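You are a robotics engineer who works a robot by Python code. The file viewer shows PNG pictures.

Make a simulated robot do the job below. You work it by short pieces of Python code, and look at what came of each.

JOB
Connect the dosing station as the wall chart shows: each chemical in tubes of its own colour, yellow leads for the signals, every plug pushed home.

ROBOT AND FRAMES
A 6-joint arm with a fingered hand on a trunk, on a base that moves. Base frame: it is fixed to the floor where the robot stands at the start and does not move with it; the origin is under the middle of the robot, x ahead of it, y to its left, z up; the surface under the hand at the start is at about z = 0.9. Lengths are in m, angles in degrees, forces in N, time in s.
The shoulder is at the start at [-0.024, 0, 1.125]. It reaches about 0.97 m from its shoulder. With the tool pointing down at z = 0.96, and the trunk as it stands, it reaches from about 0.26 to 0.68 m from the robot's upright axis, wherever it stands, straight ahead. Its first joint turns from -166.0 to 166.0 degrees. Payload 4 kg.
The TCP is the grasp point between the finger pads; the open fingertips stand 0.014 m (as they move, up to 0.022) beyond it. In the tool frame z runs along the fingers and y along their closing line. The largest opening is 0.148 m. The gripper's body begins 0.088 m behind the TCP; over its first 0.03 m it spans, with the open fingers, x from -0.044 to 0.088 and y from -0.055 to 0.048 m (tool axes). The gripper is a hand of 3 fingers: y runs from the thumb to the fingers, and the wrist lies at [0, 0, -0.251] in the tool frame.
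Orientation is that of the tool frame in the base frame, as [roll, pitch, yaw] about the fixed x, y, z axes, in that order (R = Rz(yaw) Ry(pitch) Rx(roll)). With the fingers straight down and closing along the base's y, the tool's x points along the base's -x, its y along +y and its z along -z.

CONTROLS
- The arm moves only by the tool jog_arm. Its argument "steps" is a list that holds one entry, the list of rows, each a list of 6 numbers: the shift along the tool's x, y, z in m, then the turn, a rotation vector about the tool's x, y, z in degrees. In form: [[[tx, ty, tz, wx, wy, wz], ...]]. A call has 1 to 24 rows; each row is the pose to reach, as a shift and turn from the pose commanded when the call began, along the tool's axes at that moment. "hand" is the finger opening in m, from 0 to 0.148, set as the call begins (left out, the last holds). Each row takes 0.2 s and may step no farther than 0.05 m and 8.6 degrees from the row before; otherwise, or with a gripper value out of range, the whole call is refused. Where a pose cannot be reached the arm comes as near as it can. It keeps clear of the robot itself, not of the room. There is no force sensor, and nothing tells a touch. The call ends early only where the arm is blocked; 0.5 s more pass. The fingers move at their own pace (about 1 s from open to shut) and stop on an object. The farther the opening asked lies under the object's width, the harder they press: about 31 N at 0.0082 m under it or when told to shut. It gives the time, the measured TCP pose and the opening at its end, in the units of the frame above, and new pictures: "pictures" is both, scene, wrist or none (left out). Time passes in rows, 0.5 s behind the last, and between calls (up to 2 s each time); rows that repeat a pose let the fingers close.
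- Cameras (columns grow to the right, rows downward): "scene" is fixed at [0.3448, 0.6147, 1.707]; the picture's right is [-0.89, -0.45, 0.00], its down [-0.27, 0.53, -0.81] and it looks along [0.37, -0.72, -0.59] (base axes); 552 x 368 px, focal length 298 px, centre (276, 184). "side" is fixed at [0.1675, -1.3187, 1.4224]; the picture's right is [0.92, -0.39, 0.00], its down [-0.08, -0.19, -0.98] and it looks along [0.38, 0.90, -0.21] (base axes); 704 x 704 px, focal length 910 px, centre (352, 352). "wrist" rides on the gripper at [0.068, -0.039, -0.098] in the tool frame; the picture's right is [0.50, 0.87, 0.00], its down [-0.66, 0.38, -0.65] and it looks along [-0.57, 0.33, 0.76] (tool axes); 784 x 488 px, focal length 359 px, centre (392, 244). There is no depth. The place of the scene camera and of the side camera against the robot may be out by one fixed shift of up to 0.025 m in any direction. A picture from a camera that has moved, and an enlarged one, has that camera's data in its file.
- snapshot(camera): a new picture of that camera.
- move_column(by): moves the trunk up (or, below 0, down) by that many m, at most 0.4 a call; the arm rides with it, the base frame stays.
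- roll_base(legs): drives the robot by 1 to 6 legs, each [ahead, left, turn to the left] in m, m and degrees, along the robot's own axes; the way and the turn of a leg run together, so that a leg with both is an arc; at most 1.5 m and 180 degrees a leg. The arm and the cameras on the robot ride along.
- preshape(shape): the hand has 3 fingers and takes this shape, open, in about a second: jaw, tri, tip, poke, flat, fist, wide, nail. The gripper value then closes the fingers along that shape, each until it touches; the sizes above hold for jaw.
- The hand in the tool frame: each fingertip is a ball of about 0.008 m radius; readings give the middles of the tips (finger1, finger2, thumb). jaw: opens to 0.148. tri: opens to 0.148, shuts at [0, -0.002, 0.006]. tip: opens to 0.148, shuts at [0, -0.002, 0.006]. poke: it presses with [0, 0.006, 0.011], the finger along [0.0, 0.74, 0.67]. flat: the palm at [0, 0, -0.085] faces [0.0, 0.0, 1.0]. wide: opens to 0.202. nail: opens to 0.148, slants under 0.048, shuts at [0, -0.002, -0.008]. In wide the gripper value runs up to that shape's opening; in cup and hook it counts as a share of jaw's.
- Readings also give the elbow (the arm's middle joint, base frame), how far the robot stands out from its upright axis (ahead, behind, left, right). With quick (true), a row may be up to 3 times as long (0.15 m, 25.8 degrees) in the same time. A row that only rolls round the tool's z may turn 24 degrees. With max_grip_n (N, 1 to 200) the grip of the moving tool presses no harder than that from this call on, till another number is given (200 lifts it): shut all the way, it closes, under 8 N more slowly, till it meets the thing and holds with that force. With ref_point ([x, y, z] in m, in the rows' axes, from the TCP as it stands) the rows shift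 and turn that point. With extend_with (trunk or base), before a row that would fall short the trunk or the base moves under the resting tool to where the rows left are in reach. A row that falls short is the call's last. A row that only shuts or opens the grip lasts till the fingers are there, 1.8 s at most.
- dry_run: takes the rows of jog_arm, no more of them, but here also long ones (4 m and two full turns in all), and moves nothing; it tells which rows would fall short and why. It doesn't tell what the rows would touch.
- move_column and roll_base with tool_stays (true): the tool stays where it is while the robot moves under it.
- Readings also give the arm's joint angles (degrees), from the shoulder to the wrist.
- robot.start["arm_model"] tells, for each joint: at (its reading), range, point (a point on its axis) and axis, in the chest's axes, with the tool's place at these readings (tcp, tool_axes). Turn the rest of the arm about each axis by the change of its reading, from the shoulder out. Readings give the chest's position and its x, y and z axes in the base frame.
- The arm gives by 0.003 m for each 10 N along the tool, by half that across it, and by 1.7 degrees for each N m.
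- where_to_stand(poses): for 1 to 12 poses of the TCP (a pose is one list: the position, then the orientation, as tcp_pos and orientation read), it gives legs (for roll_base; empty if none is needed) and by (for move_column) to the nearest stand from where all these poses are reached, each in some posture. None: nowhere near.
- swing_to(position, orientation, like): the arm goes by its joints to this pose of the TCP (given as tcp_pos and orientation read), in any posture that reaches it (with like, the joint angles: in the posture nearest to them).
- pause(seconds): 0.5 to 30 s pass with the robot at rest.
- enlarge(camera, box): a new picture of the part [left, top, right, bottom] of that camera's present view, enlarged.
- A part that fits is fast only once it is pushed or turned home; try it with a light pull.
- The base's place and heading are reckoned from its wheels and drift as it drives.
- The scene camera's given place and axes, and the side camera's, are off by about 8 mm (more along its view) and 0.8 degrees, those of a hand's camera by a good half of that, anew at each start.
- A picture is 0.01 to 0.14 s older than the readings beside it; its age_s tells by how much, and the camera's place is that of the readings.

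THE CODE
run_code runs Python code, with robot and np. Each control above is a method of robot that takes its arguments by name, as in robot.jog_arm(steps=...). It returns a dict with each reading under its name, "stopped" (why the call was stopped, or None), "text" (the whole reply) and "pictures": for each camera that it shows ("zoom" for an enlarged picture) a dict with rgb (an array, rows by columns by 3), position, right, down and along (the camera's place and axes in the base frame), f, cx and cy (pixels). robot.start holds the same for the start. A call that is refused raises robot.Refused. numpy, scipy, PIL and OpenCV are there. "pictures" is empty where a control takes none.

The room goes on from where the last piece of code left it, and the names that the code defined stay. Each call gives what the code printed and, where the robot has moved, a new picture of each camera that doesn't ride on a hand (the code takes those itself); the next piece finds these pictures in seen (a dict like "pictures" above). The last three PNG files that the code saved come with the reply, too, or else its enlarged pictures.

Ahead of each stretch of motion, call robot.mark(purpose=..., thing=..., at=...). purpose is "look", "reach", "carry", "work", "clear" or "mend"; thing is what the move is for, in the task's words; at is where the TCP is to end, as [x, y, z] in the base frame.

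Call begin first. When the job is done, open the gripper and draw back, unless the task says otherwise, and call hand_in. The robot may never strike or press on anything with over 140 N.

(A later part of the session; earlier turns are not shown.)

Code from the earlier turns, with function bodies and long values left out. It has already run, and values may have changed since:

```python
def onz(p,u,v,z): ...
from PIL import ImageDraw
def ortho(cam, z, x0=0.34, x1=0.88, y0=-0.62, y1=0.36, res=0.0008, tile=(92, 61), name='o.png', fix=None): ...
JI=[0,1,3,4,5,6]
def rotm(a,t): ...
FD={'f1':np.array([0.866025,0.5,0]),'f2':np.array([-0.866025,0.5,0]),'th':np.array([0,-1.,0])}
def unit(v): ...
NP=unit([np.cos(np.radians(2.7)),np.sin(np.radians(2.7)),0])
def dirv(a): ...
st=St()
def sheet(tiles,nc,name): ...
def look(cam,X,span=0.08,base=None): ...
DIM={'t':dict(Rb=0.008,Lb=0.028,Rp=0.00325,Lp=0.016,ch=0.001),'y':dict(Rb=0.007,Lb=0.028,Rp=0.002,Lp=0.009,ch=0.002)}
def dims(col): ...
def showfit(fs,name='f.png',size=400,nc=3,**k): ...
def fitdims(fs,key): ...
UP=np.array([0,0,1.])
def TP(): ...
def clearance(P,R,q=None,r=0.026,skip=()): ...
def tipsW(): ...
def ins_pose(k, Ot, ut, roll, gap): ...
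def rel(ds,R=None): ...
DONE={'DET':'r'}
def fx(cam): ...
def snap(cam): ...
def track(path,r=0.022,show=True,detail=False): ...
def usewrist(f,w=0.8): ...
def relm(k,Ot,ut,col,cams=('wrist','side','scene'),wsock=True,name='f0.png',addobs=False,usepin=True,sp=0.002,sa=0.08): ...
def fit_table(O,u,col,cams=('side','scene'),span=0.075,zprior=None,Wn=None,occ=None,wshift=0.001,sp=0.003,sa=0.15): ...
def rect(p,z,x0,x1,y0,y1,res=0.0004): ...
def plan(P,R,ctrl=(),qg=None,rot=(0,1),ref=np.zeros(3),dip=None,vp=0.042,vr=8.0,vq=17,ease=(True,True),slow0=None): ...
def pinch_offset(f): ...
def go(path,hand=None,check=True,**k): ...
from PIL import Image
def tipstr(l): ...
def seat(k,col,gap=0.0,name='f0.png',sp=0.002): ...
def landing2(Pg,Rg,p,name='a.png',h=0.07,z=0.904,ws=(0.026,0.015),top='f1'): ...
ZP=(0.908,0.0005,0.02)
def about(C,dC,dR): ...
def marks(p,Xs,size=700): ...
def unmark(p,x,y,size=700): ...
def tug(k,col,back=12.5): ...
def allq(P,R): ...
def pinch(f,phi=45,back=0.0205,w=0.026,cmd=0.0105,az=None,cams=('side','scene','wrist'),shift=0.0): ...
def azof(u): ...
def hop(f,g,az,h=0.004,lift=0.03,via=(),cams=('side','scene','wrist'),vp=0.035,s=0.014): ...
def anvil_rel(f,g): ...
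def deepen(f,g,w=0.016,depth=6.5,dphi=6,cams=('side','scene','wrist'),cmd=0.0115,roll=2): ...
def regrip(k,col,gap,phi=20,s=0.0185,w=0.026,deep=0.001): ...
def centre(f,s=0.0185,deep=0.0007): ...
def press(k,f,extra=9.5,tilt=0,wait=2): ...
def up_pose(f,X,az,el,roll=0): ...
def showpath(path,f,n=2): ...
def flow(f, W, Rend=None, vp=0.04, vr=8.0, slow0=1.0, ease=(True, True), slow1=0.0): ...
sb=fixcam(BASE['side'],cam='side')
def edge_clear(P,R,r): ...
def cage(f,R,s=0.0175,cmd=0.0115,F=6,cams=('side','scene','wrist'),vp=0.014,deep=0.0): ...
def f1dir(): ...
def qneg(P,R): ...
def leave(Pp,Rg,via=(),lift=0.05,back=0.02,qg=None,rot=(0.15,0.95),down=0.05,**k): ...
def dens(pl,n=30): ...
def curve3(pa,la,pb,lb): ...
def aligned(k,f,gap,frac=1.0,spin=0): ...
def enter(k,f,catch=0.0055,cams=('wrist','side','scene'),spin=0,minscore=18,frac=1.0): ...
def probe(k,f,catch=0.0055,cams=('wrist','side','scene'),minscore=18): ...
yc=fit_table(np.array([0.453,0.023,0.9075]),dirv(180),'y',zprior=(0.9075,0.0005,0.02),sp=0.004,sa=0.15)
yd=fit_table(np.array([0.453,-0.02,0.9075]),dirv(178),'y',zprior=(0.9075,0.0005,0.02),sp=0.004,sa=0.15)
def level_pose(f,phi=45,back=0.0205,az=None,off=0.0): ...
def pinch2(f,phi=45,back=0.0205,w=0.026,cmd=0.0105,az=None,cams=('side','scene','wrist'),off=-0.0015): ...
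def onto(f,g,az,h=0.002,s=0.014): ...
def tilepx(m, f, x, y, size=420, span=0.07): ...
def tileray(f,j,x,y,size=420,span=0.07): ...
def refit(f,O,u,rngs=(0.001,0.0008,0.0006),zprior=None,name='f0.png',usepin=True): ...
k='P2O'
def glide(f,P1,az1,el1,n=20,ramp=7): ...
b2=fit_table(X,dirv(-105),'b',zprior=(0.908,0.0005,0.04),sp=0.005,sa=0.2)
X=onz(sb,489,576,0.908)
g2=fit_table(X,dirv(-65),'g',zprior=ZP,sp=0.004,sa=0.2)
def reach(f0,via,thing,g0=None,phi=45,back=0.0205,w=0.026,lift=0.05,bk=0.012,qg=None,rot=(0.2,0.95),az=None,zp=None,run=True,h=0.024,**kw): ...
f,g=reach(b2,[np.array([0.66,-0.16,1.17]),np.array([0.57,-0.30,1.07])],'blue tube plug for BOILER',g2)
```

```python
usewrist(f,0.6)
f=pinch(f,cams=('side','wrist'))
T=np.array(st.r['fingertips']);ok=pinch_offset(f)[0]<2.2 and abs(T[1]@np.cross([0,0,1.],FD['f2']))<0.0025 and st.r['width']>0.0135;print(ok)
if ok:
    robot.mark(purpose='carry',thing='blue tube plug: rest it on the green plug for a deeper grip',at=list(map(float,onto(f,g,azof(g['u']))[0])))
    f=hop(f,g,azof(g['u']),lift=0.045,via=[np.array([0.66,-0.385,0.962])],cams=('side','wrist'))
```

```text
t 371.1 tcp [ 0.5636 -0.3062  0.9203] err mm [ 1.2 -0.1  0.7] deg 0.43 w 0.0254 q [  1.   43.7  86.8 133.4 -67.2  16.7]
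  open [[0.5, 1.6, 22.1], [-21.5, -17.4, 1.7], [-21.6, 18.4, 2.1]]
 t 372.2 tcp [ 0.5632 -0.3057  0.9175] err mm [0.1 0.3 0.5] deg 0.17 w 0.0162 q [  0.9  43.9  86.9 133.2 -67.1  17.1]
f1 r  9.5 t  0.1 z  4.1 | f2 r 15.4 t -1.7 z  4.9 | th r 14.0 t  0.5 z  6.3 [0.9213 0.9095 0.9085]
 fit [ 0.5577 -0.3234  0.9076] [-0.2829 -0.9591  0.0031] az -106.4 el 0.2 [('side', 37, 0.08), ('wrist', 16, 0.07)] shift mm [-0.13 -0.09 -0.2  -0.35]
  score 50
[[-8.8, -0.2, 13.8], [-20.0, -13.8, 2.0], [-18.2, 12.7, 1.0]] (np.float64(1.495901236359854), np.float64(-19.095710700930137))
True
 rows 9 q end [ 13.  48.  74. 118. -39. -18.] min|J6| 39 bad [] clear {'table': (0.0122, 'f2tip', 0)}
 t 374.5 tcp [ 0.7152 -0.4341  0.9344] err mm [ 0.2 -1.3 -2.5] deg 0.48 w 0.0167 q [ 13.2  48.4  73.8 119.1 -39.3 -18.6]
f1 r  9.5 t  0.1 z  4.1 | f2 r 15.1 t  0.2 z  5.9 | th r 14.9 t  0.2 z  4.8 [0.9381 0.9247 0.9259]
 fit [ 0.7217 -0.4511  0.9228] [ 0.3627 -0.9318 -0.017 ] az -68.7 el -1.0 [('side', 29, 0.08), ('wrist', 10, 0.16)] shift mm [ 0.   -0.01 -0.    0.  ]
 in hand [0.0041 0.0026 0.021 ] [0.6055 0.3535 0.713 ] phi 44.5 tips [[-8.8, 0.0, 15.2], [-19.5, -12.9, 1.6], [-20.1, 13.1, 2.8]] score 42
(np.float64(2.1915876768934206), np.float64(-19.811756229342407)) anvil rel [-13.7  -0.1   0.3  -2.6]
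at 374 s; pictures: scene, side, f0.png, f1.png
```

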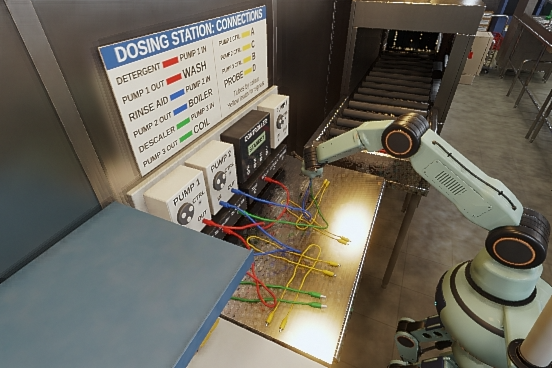

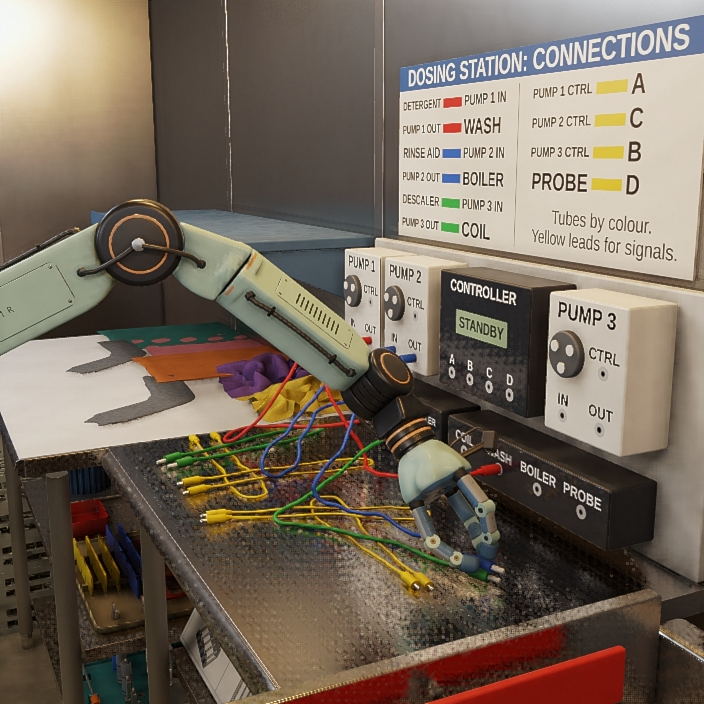

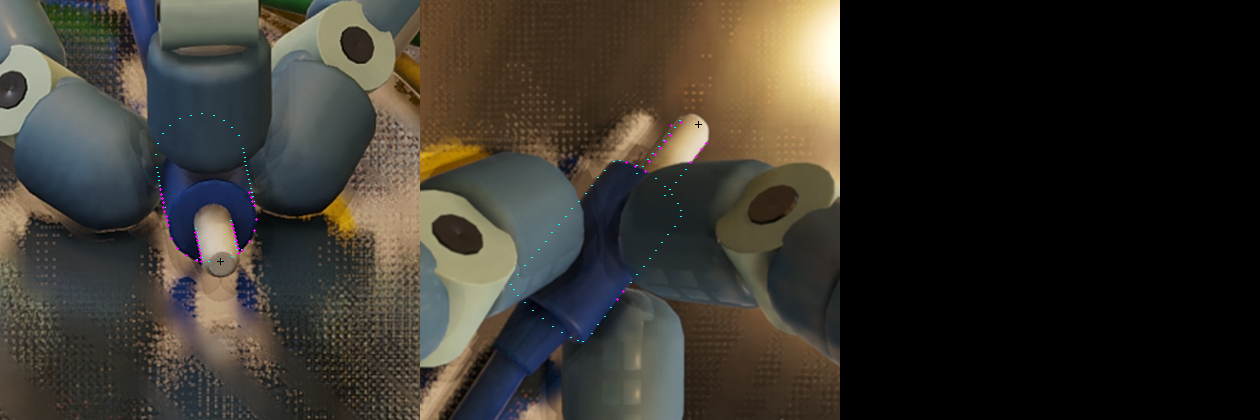

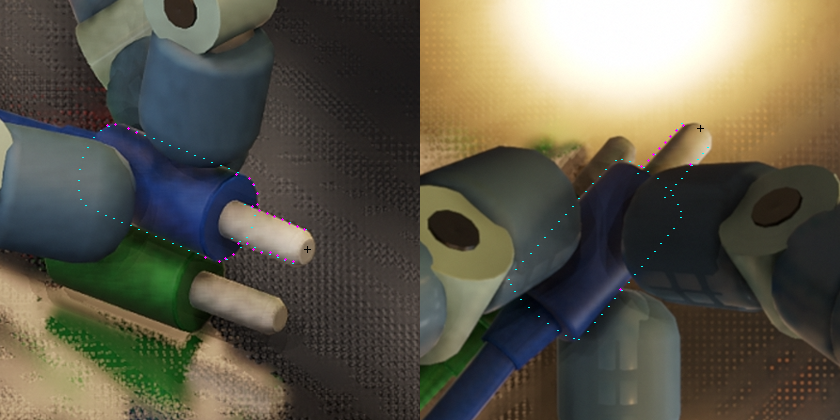

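```python
f=deepen(f,g,depth=7.8,dphi=18,cams=('side','wrist'),roll=0)
k='BOILER';st.target=k
if pinch_offset(f)[0]<-4 and f['score']>30:
    P,R=ins_pose(k,f['Ot'],f['ut'],0,0.027);qg=qneg(P,R);print(P,qg)
    path=plan(P,R,ctrl=[st.P+0.06*UP,np.array([0.74,-0.39,1.0]),P-0.035*NP+0.008*UP],qg=qg,rot=(0.12,0.9),slow0=0.8)
    qs,bad,worst=track(path,r=0.014);showpath(path,f)
    assert not bad and all(v[0]>0.005 for v in worst.values())
    robot.mark(purpose='carry',thing='blue tube plug to BOILER',at=list(map(float,ins_pose(k,f['Ot'],f['ut'],0,0)[0])))
    go(path);print(tipstr(st.r))
    f=relm(k,f['Ot'],f['ut'],'b',sp=0.003,sa=0.2);print(pinch_offset(f))
```

```text
f1 r 12.6 t -0.4 z  5.7 | f2 r 16.4 t  0.7 z  6.3 | th r 15.8 t  0.3 z  4.8 0.0164 375.8
f1 r 13.6 t -1.6 z  5.5 | f2 r 13.7 t -1.0 z  6.3 | th r 13.9 t  0.8 z  4.7 0.0152 376.7 [0.9353 0.9175 0.9181]
 fit [ 0.7222 -0.448   0.9201] [ 0.3424 -0.9381 -0.0525] az -70.0 el -3.0 [('side', 30, 0.12), ('wrist', 9, 0.14)] shift mm [-0.14 -0.01 -0.   -0.03]
 in hand [0.0044 0.0006 0.0204] [0.3434 0.2288 0.9109] phi 24.4 tips [[-9.7, -0.4, 14.8], [-16.7, -14.5, -3.5], [-18.9, 10.3, -3.0]] score 33
(np.float64(-3.181643049289054), np.float64(-17.763344268625247)) anvil rel [-14.2   2.   -1.8  -3.8]
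at 377 s; pictures: scene, side, f1.png
```

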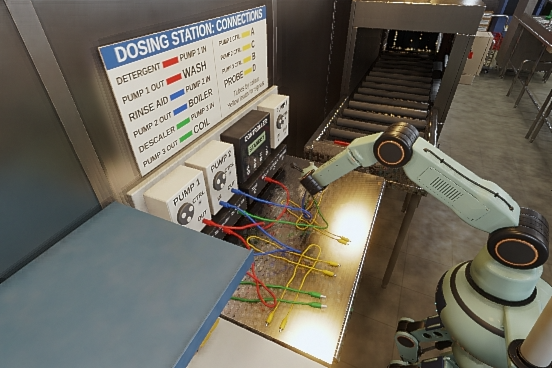

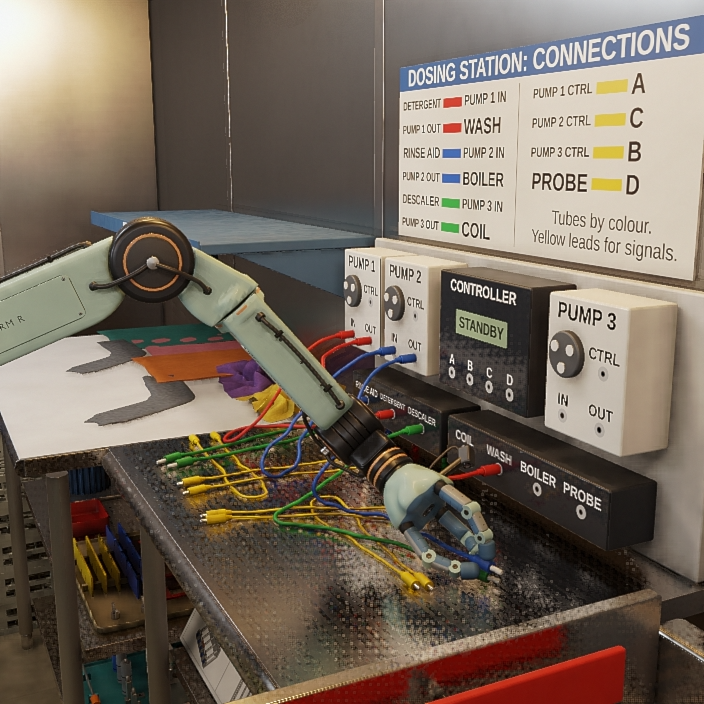

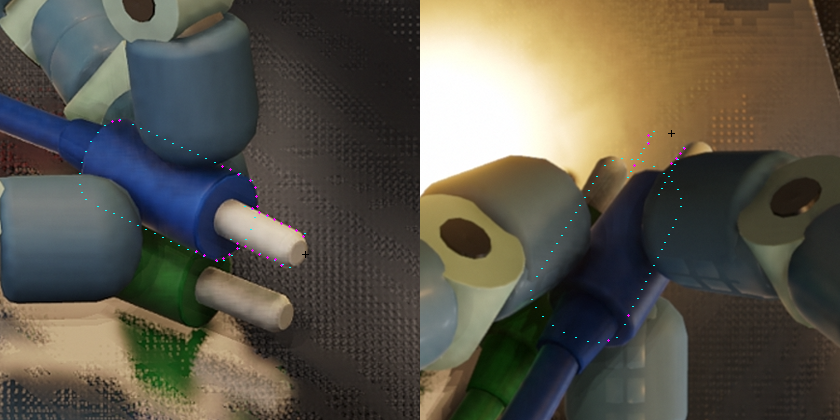

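```python
OT0=np.array([0.0062,0.0042,0.0205]);UT0=unit([0.33,0.25,0.91])
f=refit(f,st.P+st.R@OT0,st.R@UT0,rngs=(0.0013,0.001,0.0008,0.0006),name='f2.png');print(f['Ot'],f['ut'])
def carry(k,f,roll,ctrl,thing,gap=None,rot=(0.12,0.9),run=True,qg=None,**kw):
    st.target=k;gap=gap or dims(f['col'])['Lp']+0.011
    P,R=ins_pose(k,f['Ot'],f['ut'],roll,gap);qg=qneg(P,R) if qg is None else qg
    path=plan(P,R,ctrl=list(ctrl(P)),qg=qg,rot=rot,slow0=0.8,**kw);qs,bad,worst=track(path,r=0.014)
    if bad or not run or any(v[0]<0.005 for v in worst.values()): showpath(path,f);return f
    robot.mark(purpose='carry',thing=thing,at=list(map(float,ins_pose(k,f['Ot'],f['ut'],roll,0)[0])))
    go(path);print(tipstr(st.r))
    f=relm(k,f['Ot'],f['ut'],f['col'],sp=0.003,sa=0.2);print(pinch_offset(f));return f
if pinch_offset(f)[0]<-4:
    f=carry('BOILER',f,0,lambda P:[st.P+0.06*UP,np.array([0.74,-0.39,1.0]),P-0.035*NP+0.008*UP],'blue tube plug to BOILER')
```

```text
fit [ 0.7205 -0.4504  0.9217] [ 0.3062 -0.9508 -0.0464] az -72.1 el -2.7 [('side', 29, 0.15), ('wrist', 5, 0.16)] shift mm [-0.09  0.01  0.01 -0.09]
[[-11.2, 1.6, 13.2], [-17.7, -12.8, -5.0], [-20.9, 11.8, -4.5]] (np.float64(-4.8071173660773265), np.float64(-19.296163567184145))
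[0.0051 0.0038 0.021 ] [0.3285 0.2644 0.9067]
 rows 14 q end [ 23.  48.  85. -50. -33.  87.] min|J6| 33 bad [] clear {'table': (0.0173, 'f2tip', 0), 'panel': (0.0279, 'f1tip', 13)}
 t 379.9 tcp [ 0.8062 -0.3486  0.9666] err mm [ 1.   0.2 -1.9] deg 0.31 w 0.0168 q [ 23.3  47.8  84.4 -50.1 -33.2  87.2]
f1 r 12.7 t -0.3 z  4.6 | f2 r 14.8 t  0.8 z  4.6 | th r 14.4 t  0.0 z  5.1
 sock BOILER off mm [-0.38  0.15]
 fit [ 0.8277 -0.3501  0.9622] [ 0.9963 -0.0749 -0.041 ] az -4.3 el -2.3 [('wrist', 22, 0.08), ('side', 31, 0.06), ('scene', 34, 0.15)] shift mm [ 0.08 -0.02 -0.03  0.05  0.04  0.23]
 front face rel mm [-26.28  -2.71  -3.13] pin tip [-10.42  -4.71  -3.78] yaw -7.2 pitch -2.3 phi 23.8 tips [[-13.0, 3.3, 13.2], [-18.1, -13.3, -3.8], [-22.0, 11.1, -6.9]] score 79
(np.float64(-5.458980566093087), np.float64(-20.048958221384993))
at 381 s; pictures: scene, side, f2.png, f0.png
```

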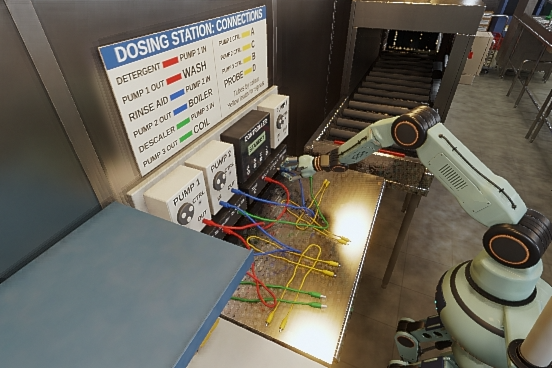

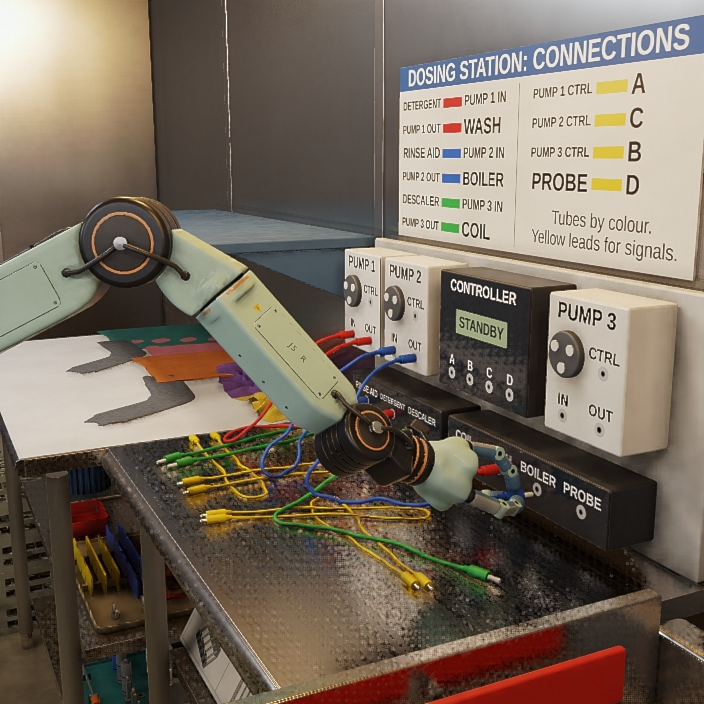

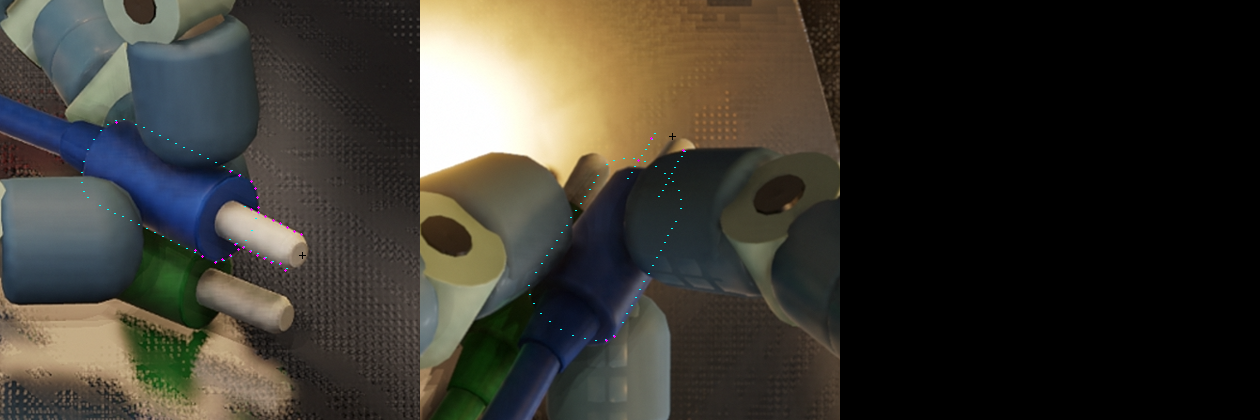

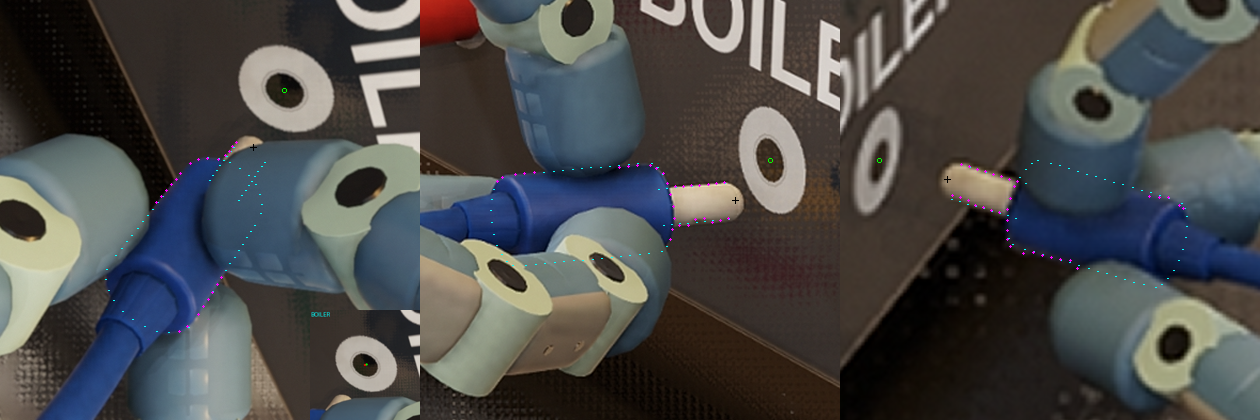

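```python
def probe(k,f,catch=0.0055,cams=('wrist','side','scene'),minscore=18,depth=3.0):
    col=f['col'];t=f['tip']
    a=-t[0];go(rel([(max(0,a-2.2),-t[1],-t[2]),(max(0,a-1.0),-t[1],-t[2]),(a+1.0,-t[1],-t[2]),(a+depth,-t[1],-t[2])]))
    f=relm(k,f['Ot'],f['ut'],col,cams=cams,wsock=False,name='f1.png');print(tipstr(st.r),pinch_offset(f));t=f['tip'];f['in']=False
    if t[0]<1.0 or np.linalg.norm(t[1:])>1.2 or f['score']<minscore: print('  not in yet');return f
    f['in']=True
    if catch is None: return f
    d=-f['rel'][0]-catch*1e3;e=-f['rel'][1:]
    go(rel([(a*d,min(1,2*a)*e[0],min(1,2*a)*e[1]) for a in (0.4,0.8,1.0)]))
    f=relm(k,f['Ot'],f['ut'],col,cams=cams,wsock=False,usepin=False,name='f2.png');f['in']=True;print(tipstr(st.r),pinch_offset(f));return f
def enter(k,f,catch=None,cams=('wrist','side','scene'),spin=0,minscore=18,frac=1.0,depth=4.5):
    col=f['col'];Lp=dims(col)['Lp']
    for it in range(3):
        P,R=aligned(k,f,Lp+0.0032,frac=frac,spin=spin if it==0 else 0)
        go(plan(P,R,vp=0.01,vr=6,ease=(False,False)))
        f=relm(k,f['Ot'],f['ut'],col,cams=cams,sp=0.002,sa=0.1);print(tipstr(st.r),pinch_offset(f));f['in']=False
        if f['score']<minscore: return f
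        if np.degrees(np.arccos(f['u']@NP))<4.5 and np.linalg.norm(f['tip'][1:])<3.5: break
    else: return f
    return probe(k,f,catch,cams,minscore,depth)
robot.mark(purpose='work',thing='blue tube plug into BOILER',at=list(map(float,aligned(k,f,0.0)[0])))
f=enter(k,f)
```

```text
t 381.7 tcp [ 0.812  -0.3488  0.9688] err mm [-0.9 -0.6 -0. ] deg 0.25 w 0.0167 q [ 25.6  50.7  79.6 -61.1 -39.5  93.5]
 sock BOILER off mm [0.1  1.49]
 fit [ 0.8345 -0.3468  0.9646] [ 0.9995  0.0321 -0.004 ] az 1.8 el -0.2 [('wrist', 23, 0.1), ('side', 29, 0.04), ('scene', 36, 0.19)] shift mm [ 0.02  0.12 -0.04 -0.07 -0.78  0.69]
 front face rel mm [-19.33   0.2   -0.77] pin tip [-3.33 -0.09 -0.84] yaw -1.0 pitch -0.2 phi 24.0 tips [[-13.9, 2.3, 13.9], [-18.3, -13.6, -2.0], [-23.5, 10.6, -6.2]] score 62
f1 r 12.7 t -0.3 z  4.6 | f2 r 13.6 t -0.2 z  4.6 | th r 15.0 t  0.3 z  4.7 (np.float64(-4.246632999777444), np.float64(-20.883767249624633))
 t 385.5 tcp [ 0.8194 -0.3489  0.9704] err mm [-0.5 -0.6  0.7] deg 0.03 w 0.0168 q [ 25.3  51.5  77.5 -62.2 -38.6  95.2]
 fit [ 0.8414 -0.3472  0.966 ] [ 0.9982  0.0529 -0.0278] az 3.0 el -1.6 [('wrist', 20, 0.04), ('side', 24, 0.07), ('scene', 35, 0.19)] shift mm [ 0.41 -0.75  0.    0.02  0.29 -0.04]
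 front face rel mm [-12.48  -0.45   0.64] pin tip [ 3.51 -0.41  0.2 ] yaw 0.2 pitch -1.6 phi 22.4 tips [[-14.6, 2.3, 12.6], [-18.1, -13.0, -2.3], [-22.6, 11.2, -6.6]] score 65
f1 r 11.3 t -0.2 z  4.1 | f2 r 13.6 t -0.2 z  4.6 | th r 15.0 t  0.3 z  4.7 (np.float64(-4.501963003540747), np.float64(-20.351364256153243))
at 386 s; pictures: scene, side, f0.png, f1.png
```

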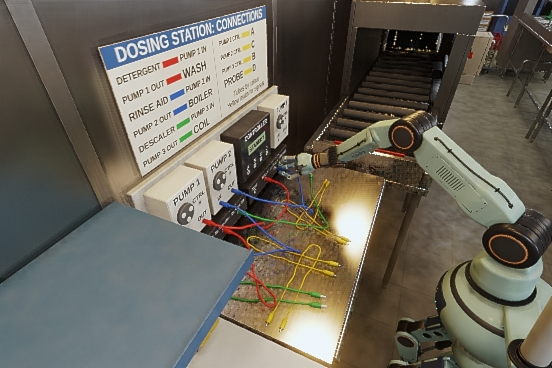

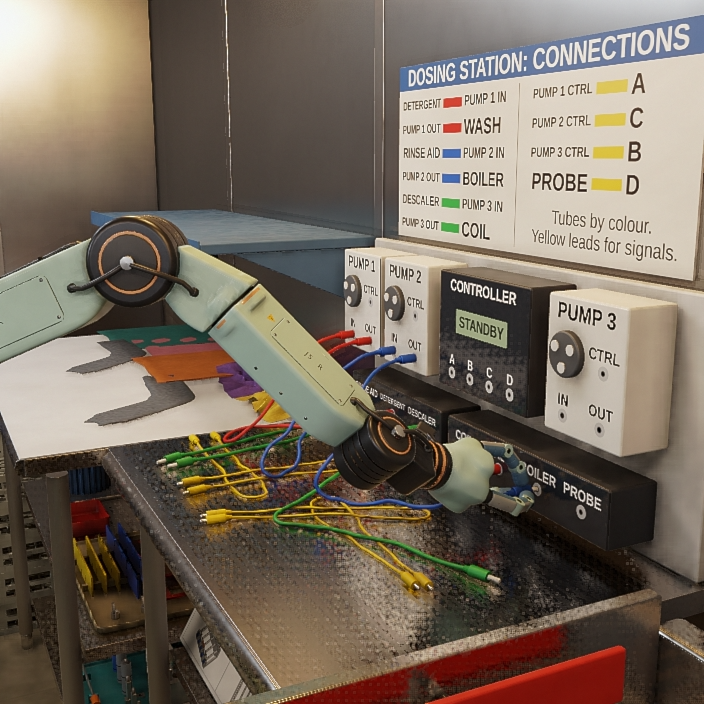

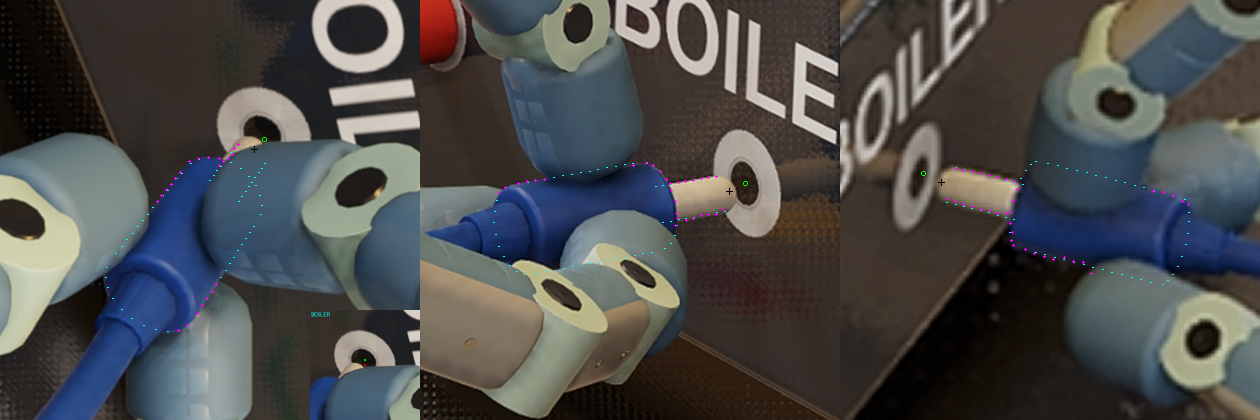

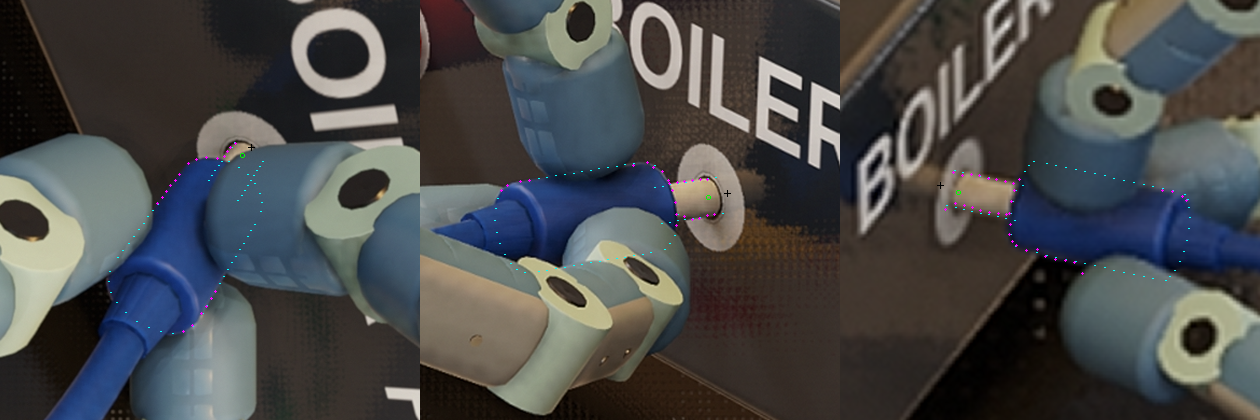

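```python
def press2(k,f,extra=9.5,tilt=0,free=7.5):
    gap=-f['rel'][0];C=tipsW().mean(0);z=st.R[:,2];ax=unit(np.cross(z,NP));s=max(0.6,gap-free);e=-f['rel'][1:]*0.7
    ds=[(0.6*s,0.5),(s,1)]+[(s+a*(gap+extra-s),1) for a in (0.1,0.35,0.62,0.85,1)]
    go([about(C,1e-3*(d*NP+a*(e[0]*TP()+e[1]*UP)),rotm(ax,np.radians(tilt*a))) for d,a in ds],hand=0.0,max_grip_n=200,check=False);print(tipstr(st.r))
    return seat(k,f['col'],0.0015,sp=0.003)
def home(k,f,**kw):
    f=press2(k,f,**kw)
    if f['rel'][0]>-1:
        f=tug(k,f['col'],back=11.5)
        if f['rel'][0]>-0.8: DONE[k]=f['col'];print('DONE',k,len(DONE))
    return f
f=home(k,f,tilt=2)
```

```text
t 387.2 tcp [ 0.8342 -0.3474  0.9716] err mm [-7.   0.1  1.8] deg 0.3 w 0.0169 q [ 24.5  53.6  74.4 -59.5 -38.6  93.6]
f1 r  8.7 t -1.6 z  2.9 | f2 r 14.1 t  0.8 z  4.1 | th r 14.8 t  0.4 z  3.8
 fit [ 0.8537 -0.3465  0.9657] [ 0.9985  0.0355 -0.0417] az 2.0 el -2.4 [('wrist', 12, 0.06), ('side', 12, 0.03), ('scene', 16, 0.07)] shift mm [ 0.17 -0.28 -0.01  0.02  0.05 -0.12]
 front face rel mm [-0.14 -0.45  0.34] pin tip [15.85 -0.69 -0.32] yaw -0.8 pitch -2.4 phi 19.7 tips [[-14.8, 3.5, 12.0], [-16.0, -12.7, -1.6], [-20.5, 11.5, -4.8]] score 43
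 t 388.3 tcp [ 0.8312 -0.3457  0.9695] err mm [ 8.4  2.2 -2. ] deg 0.07 w 0.0143 q [ 24.6  53.   76.  -58.4 -39.3  92.3]
f1 r 10.6 t  0.3 z  4.2 | f2 r 15.0 t -0.8 z  6.5 | th r 14.6 t  0.4 z  5.2
 fit [ 0.8538 -0.346   0.9654] [ 0.9998  0.0191 -0.0095] az 1.1 el -0.5 [('wrist', 16, 0.05), ('side', 12, 0.04), ('scene', 18, 0.09)] shift mm [ 0.73  0.06 -0.03  0.03 -0.16 -0.03]
 front face rel mm [-0.06  0.03 -0.01] pin tip [15.93 -0.46 -0.16] yaw -1.8 pitch -0.5 phi 21.8 tips [[-15.4, 3.2, 12.4], [-16.1, -12.8, -2.5], [-22.5, 12.4, -6.2]] score 49
DONE BOILER 9
at 388 s; pictures: scene, side, f0.png
```

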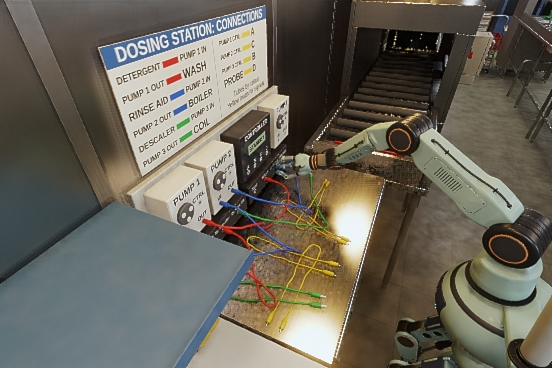

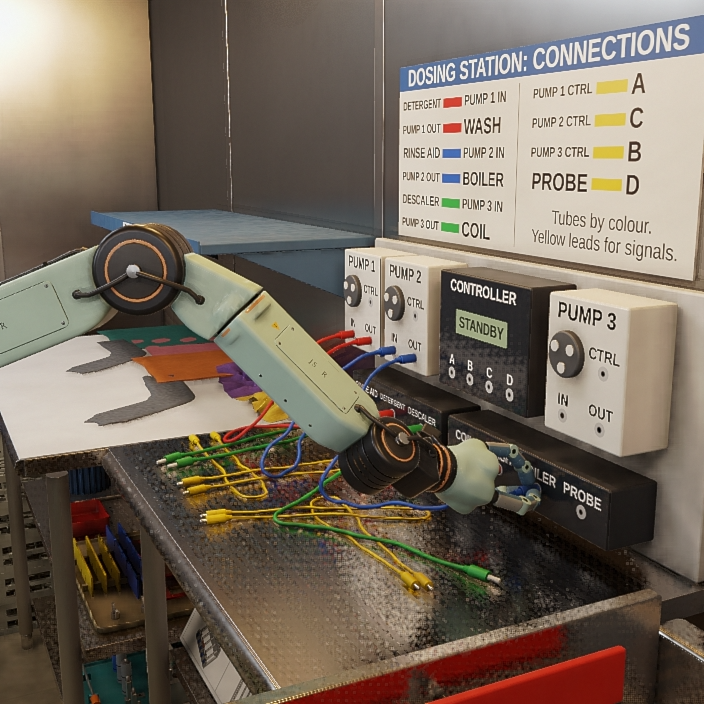

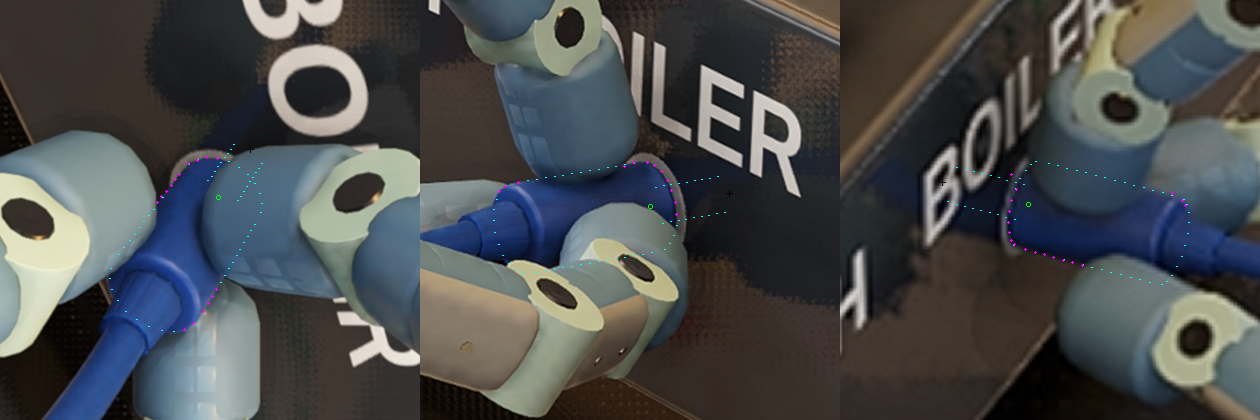

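```python
print(fitdims([yc,yd],'y'))
za=look('side',yd['O']+np.array([0.012,0,0]),0.06);zb=look('side',[0.64,-0.41,0.908],0.08)
sheet([Image.fromarray(za['rgb']),Image.fromarray(zb['rgb'])],2,'a.png')
print(za['f'],np.linalg.norm(yd['O']-za['position']),(yd['O']-za['position'])@za['along'])
o=ortho('side',0.905,0.42,0.86,-0.58,-0.05,0.0005,tile=(117,117),name='o2.png',fix=fx('side'))
```

```text
[ 7.0403 -9.5949  2.0242]
6818.7 1.4214960768166203 1.3833873726734705
at 388 s; pictures: a.png, o2.png
```

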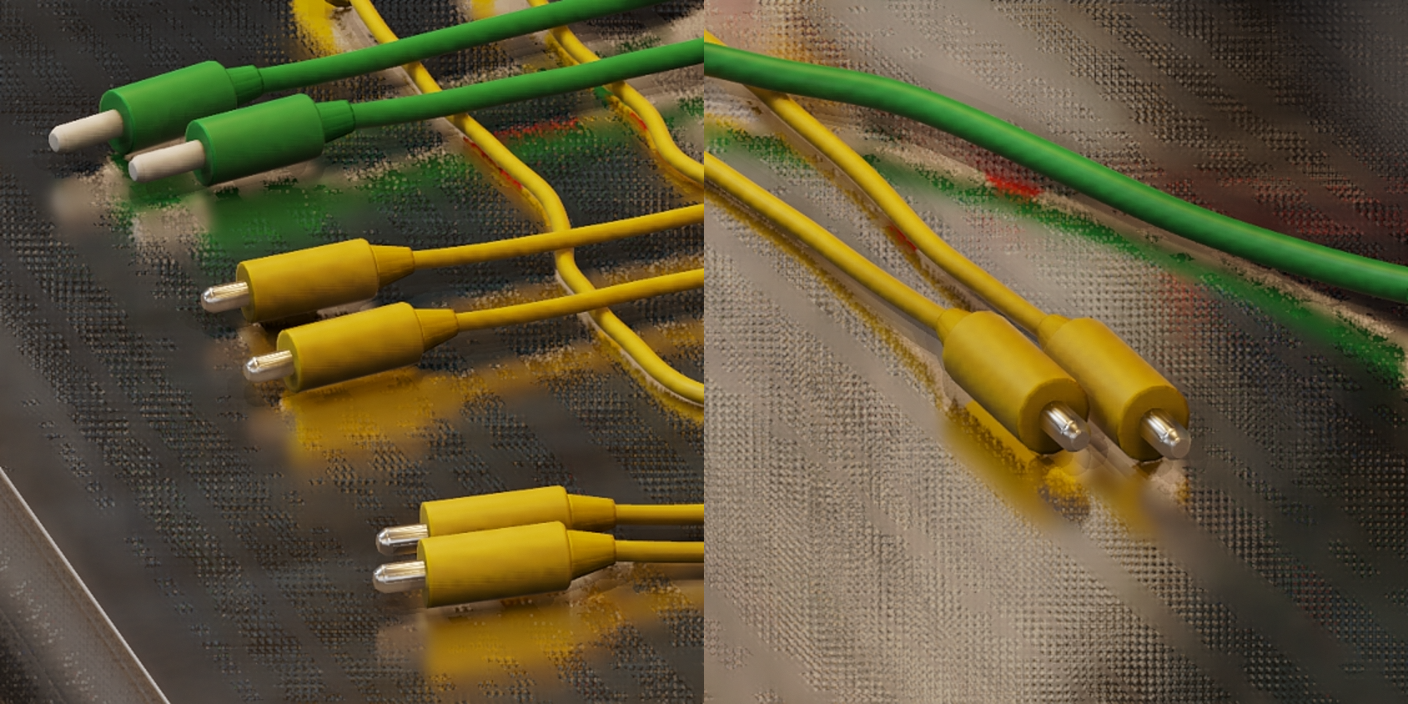

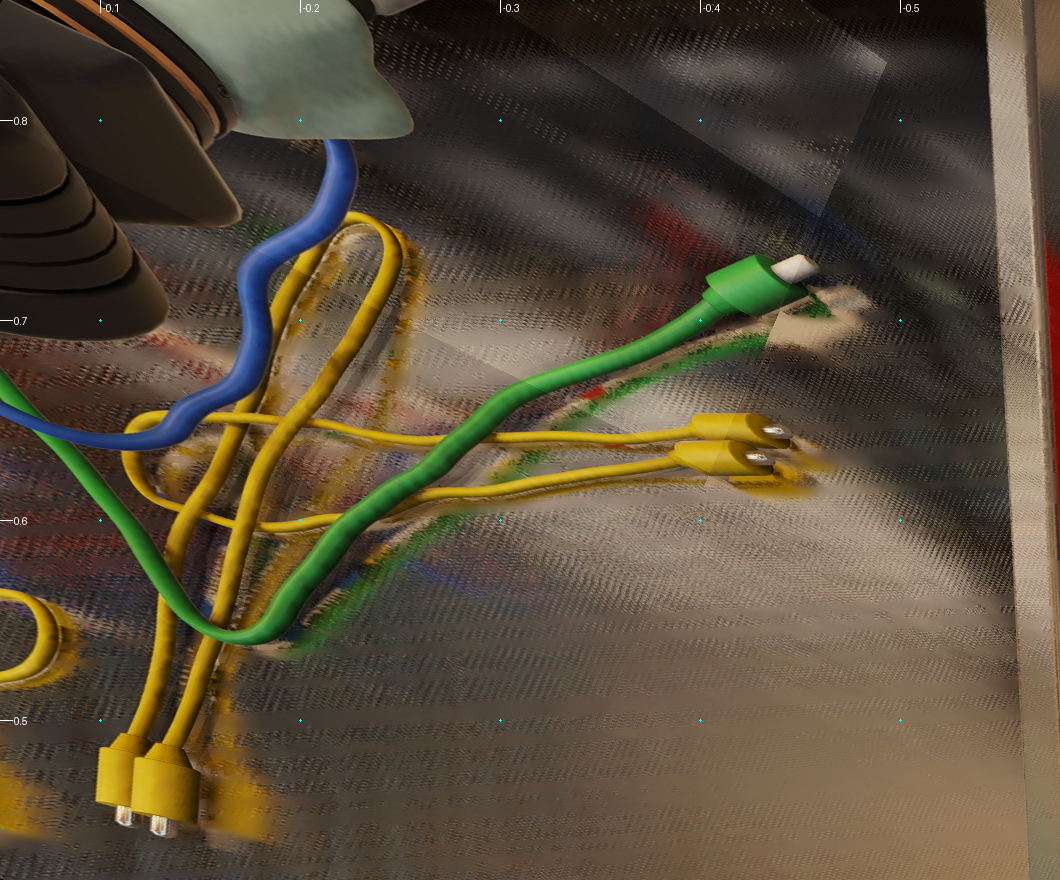

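```python
DIM['y']=dict(Rb=0.0065,Lb=0.026,Rp=0.0025,Lp=0.010,ch=0.002);ZY=(0.907,0.0005,0.02)
yc=fit_table(np.array([0.4534,0.0255,0.907]),dirv(182),'y',zprior=ZY,sp=0.002,sa=0.06)
yd=fit_table(np.array([0.4528,-0.0178,0.907]),dirv(181),'y',zprior=ZY,sp=0.002,sa=0.06)
Xa=onz(zb,1055-704,415,0.907);Xb=onz(zb,1154-704,422,0.907);print(Xa,Xb)
y4f=fit_table(Xa,dirv(-84),'y',cams=('side',),zprior=ZY,sp=0.0012,sa=0.06)
y4b=fit_table(Xb,dirv(-86),'y',cams=('side',),zprior=ZY,sp=0.0012,sa=0.06)
showfit([yc,yd,y4f,y4b],'f0.png',440,3,span=0.05)
print(fitdims([yc,yd,y4f],'y'))
```

```text
fit [0.4532 0.0251 0.9067] [-0.9955 -0.0887 -0.0343] az -174.9 el -2.0 [('side', 49, 0.04), ('scene', 51, 0.09)] shift mm [ 0.03 -0.03  0.09  0.03]
  score 67
 fit [ 0.4523 -0.0177  0.9067] [-0.9862 -0.1617 -0.0343] az -170.7 el -2.0 [('side', 40, 0.04), ('scene', 54, 0.06)] shift mm [-0.01 -0.02 -0.01 -0.04]
  score 63
[ 0.6298 -0.4285  0.907 ] [ 0.6431 -0.4369  0.907 ]
 fit [ 0.6291 -0.4292  0.9071] [ 0.009  -1.     -0.0026] az -89.5 el -0.1 [('side', 43, 0.05)] shift mm [-0.    0.01]
  score 18
 fit [ 0.6428 -0.437   0.9069] [-0.0015 -1.      0.0083] az -90.1 el 0.5 [('side', 45, 0.1)] shift mm [-0.   -0.01]
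  score 37
[ 6.5025 26.0456  2.5469]
at 388 s; pictures: f0.png
```

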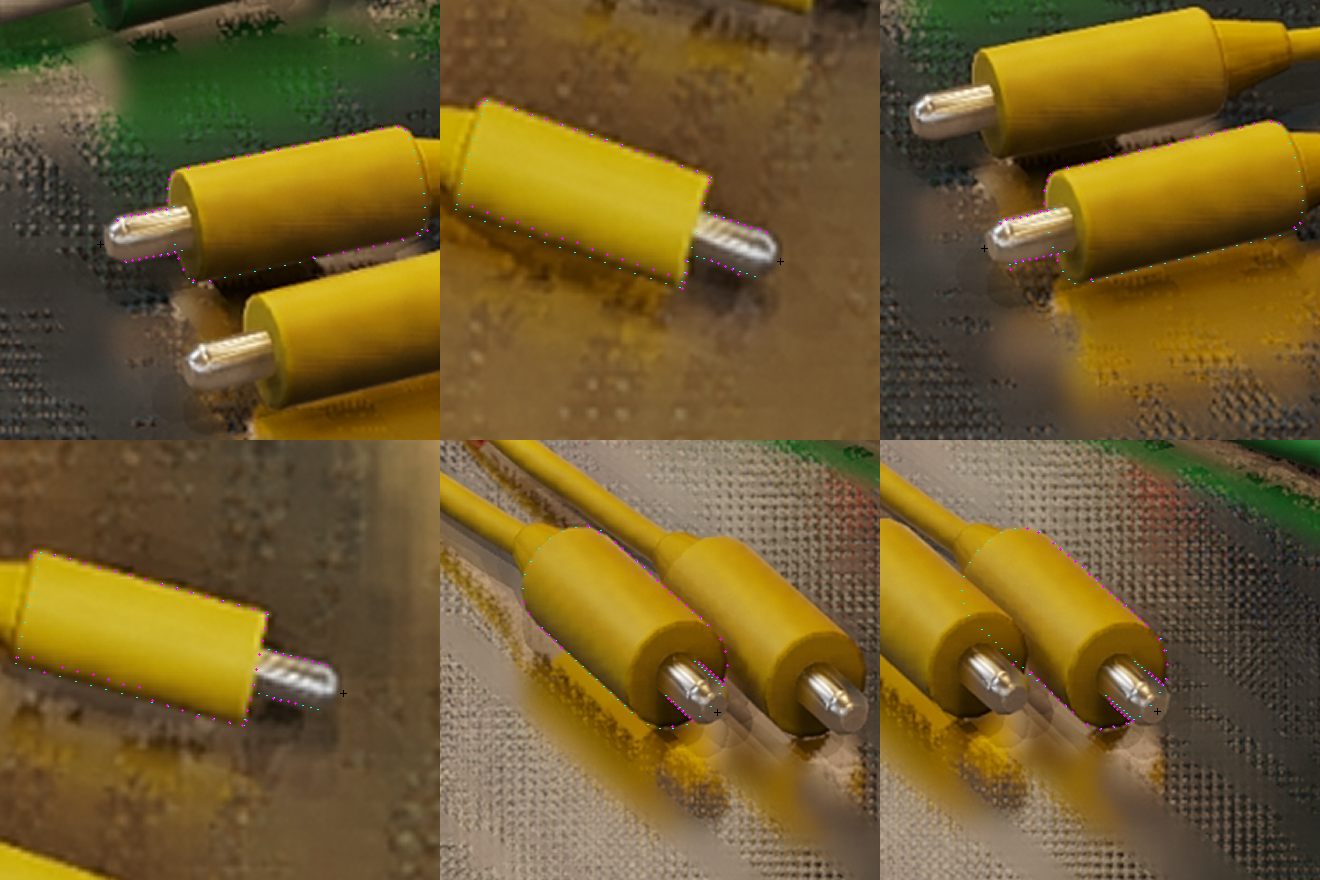

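```python
DIM['y']['Lp']=0.0095
def poke_R(az,phi,fin):
    u=dirv(az);p=np.radians(phi);z=np.cos(p)*u-np.sin(p)*UP;b=-(np.sin(p)*u+np.cos(p)*UP)
    A=np.stack([b,np.cross(z,b),z],1);f_=FD[fin];B=np.stack([f_,np.cross([0,0,1.],f_),[0,0,1.]],1);return A@B.T
def tip_pose(X,R,fin,r=0.021): return np.array(X,float)-R@(FD[fin]*r+np.array([0,0,0.006])),R
print(st.q[JI])
for fin in ('th','f2'):
  for az in (5,20,35):
    for phi in (50,60):
        P,R=tip_pose([0.635,-0.445,0.9105],poke_R(az,phi,fin),fin);print(fin,az,phi,allq(P,R),clearance(P,R,None,0.021))
g2=fit_table(g2['O'],g2['u'],'g',cams=('side',),zprior=ZP,sp=0.002,sa=0.06);print(allq(*level_pose(g2)))
```

```text
[ 24.6  53.   76.  -58.4 -39.3  92.3]
th 5 50 [[37, 40, 93, 77, 30, -106], [37, 40, 93, -103, -30, 74]] {'table': (0.001, 'thtip')}
th 5 60 [[35, 41, 86, 47, 31, -76], [35, 41, 86, -133, -31, 104]] {'table': (0.001, 'thtip')}
th 20 50 [[39, 44, 85, 66, 42, -109], [39, 44, 85, -114, -42, 71]] {'table': (0.001, 'thtip')}
th 20 60 [[36, 44, 80, 46, 42, -89], [36, 44, 80, -134, -42, 91]] {'table': (0.001, 'thtip')}
th 35 50 [[41, 49, 75, 57, 55, -112], [41, 49, 75, -123, -55, 68]] {'table': (0.001, 'thtip')}
th 35 60 [[38, 48, 72, 43, 53, -99], [38, 48, 72, -137, -53, 81]] {'table': (0.001, 'thtip')}
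f2 5 50 [[37, 40, 93, 77, 30, 13], [37, 40, 93, -103, -30, -167]] {'table': (0.001, 'f2tip')}
f2 5 60 [[35, 41, 86, 47, 31, 44], [35, 41, 86, -133, -31, -136]] {'table': (0.001, 'f2tip')}
f2 20 50 [[39, 44, 85, 66, 42, 11], [39, 44, 85, -114, -42, -169]] {'table': (0.001, 'f2tip')}
f2 20 60 [[36, 44, 80, 46, 42, 31], [36, 44, 80, -134, -42, -149]] {'table': (0.001, 'f2tip')}
f2 35 50 [[41, 49, 75, 57, 55, 8]] {'table': (0.001, 'f2tip')}
f2 35 60 [[38, 48, 72, 43, 53, 21], [38, 48, 72, -137, -53, -159]] {'table': (0.001, 'f2tip')}
 fit [ 0.7195 -0.4456  0.9079] [ 0.3929 -0.9196  0.0054] az -66.9 el 0.3 [('side', 53, 0.09)] shift mm [-0.   -0.01]
  score 51
[[13, 49, 76, -66, 37, 166], [13, 49, 76, 114, -37, -14]]
at 388 s; pictures: 1672_zoom.png
```

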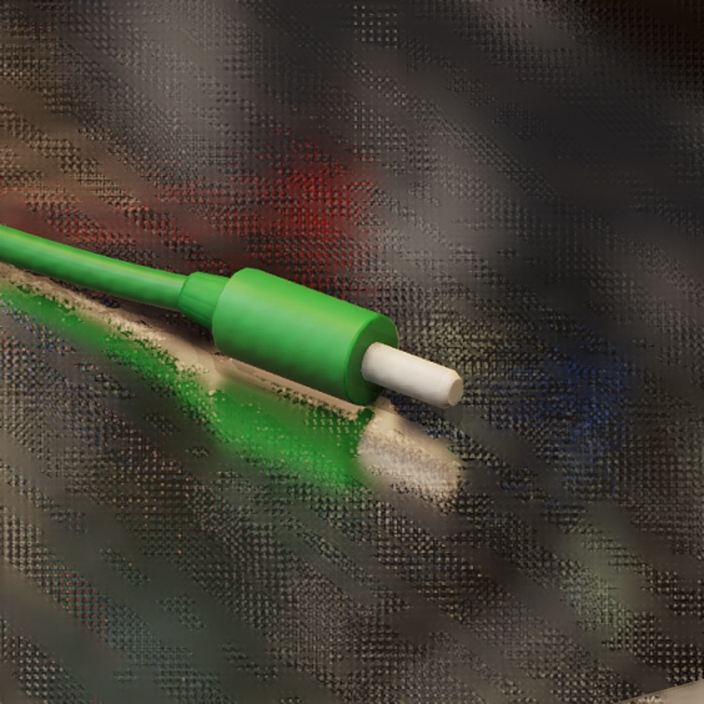

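```python
Rp=poke_R(12,55,'th');Pp,_=tip_pose([0.6345,-0.4595,0.9115],Rp,'th')
st.target='BOILER'
path,bad,worst=leave(Pp,Rp,via=[np.array([0.68,-0.44,1.05])],lift=0.045,back=0.012,rot=(0.2,0.9));assert not bad
robot.mark(purpose='reach',thing='part the two touching yellow plugs',at=list(map(float,Pp)))
go(path,hand=0.026,max_grip_n=15);st.target=None
print(np.round(tipsW(),4))
Wn=snap('wrist');a=rect(Wn,0.907,0.58,0.70,-0.50,-0.38,0.0002);d=ImageDraw.Draw(a)
for t in tipsW(): x,y=a.T(t);d.ellipse([x-40,y-40,x+40,y+40],outline='white')
for y_ in (y4f,y4b): d.line([a.T(y_['O']+0.0095*y_['u']),a.T(y_['O']-0.026*y_['u'])],fill='magenta')
zb=look('side',[0.635,-0.44,0.91],0.08);sheet([a,marks(zb,list(tipsW()),600)],2,'a.png')
```

```text
rows 13 q end [  38.   43.   84. -122.  -36.   86.] min|J6| 36 bad [] clear {'panel': (0.0024, 'f1tip', 0), 'table': (0.0014, 'thtip', 12)}
 t 391.3 tcp [ 0.646  -0.4576  0.9295] err mm [-1.9 -0.9  1. ] deg 0.22 w 0.0266 q [  38.2   42.7   84.5 -122.2  -36.5   85.8]
[[ 0.6543 -0.4373  0.9315]
 [ 0.6605 -0.4734  0.9307]
 [ 0.6331 -0.4607  0.9125]]
at 391 s; pictures: scene, side, a.png
```

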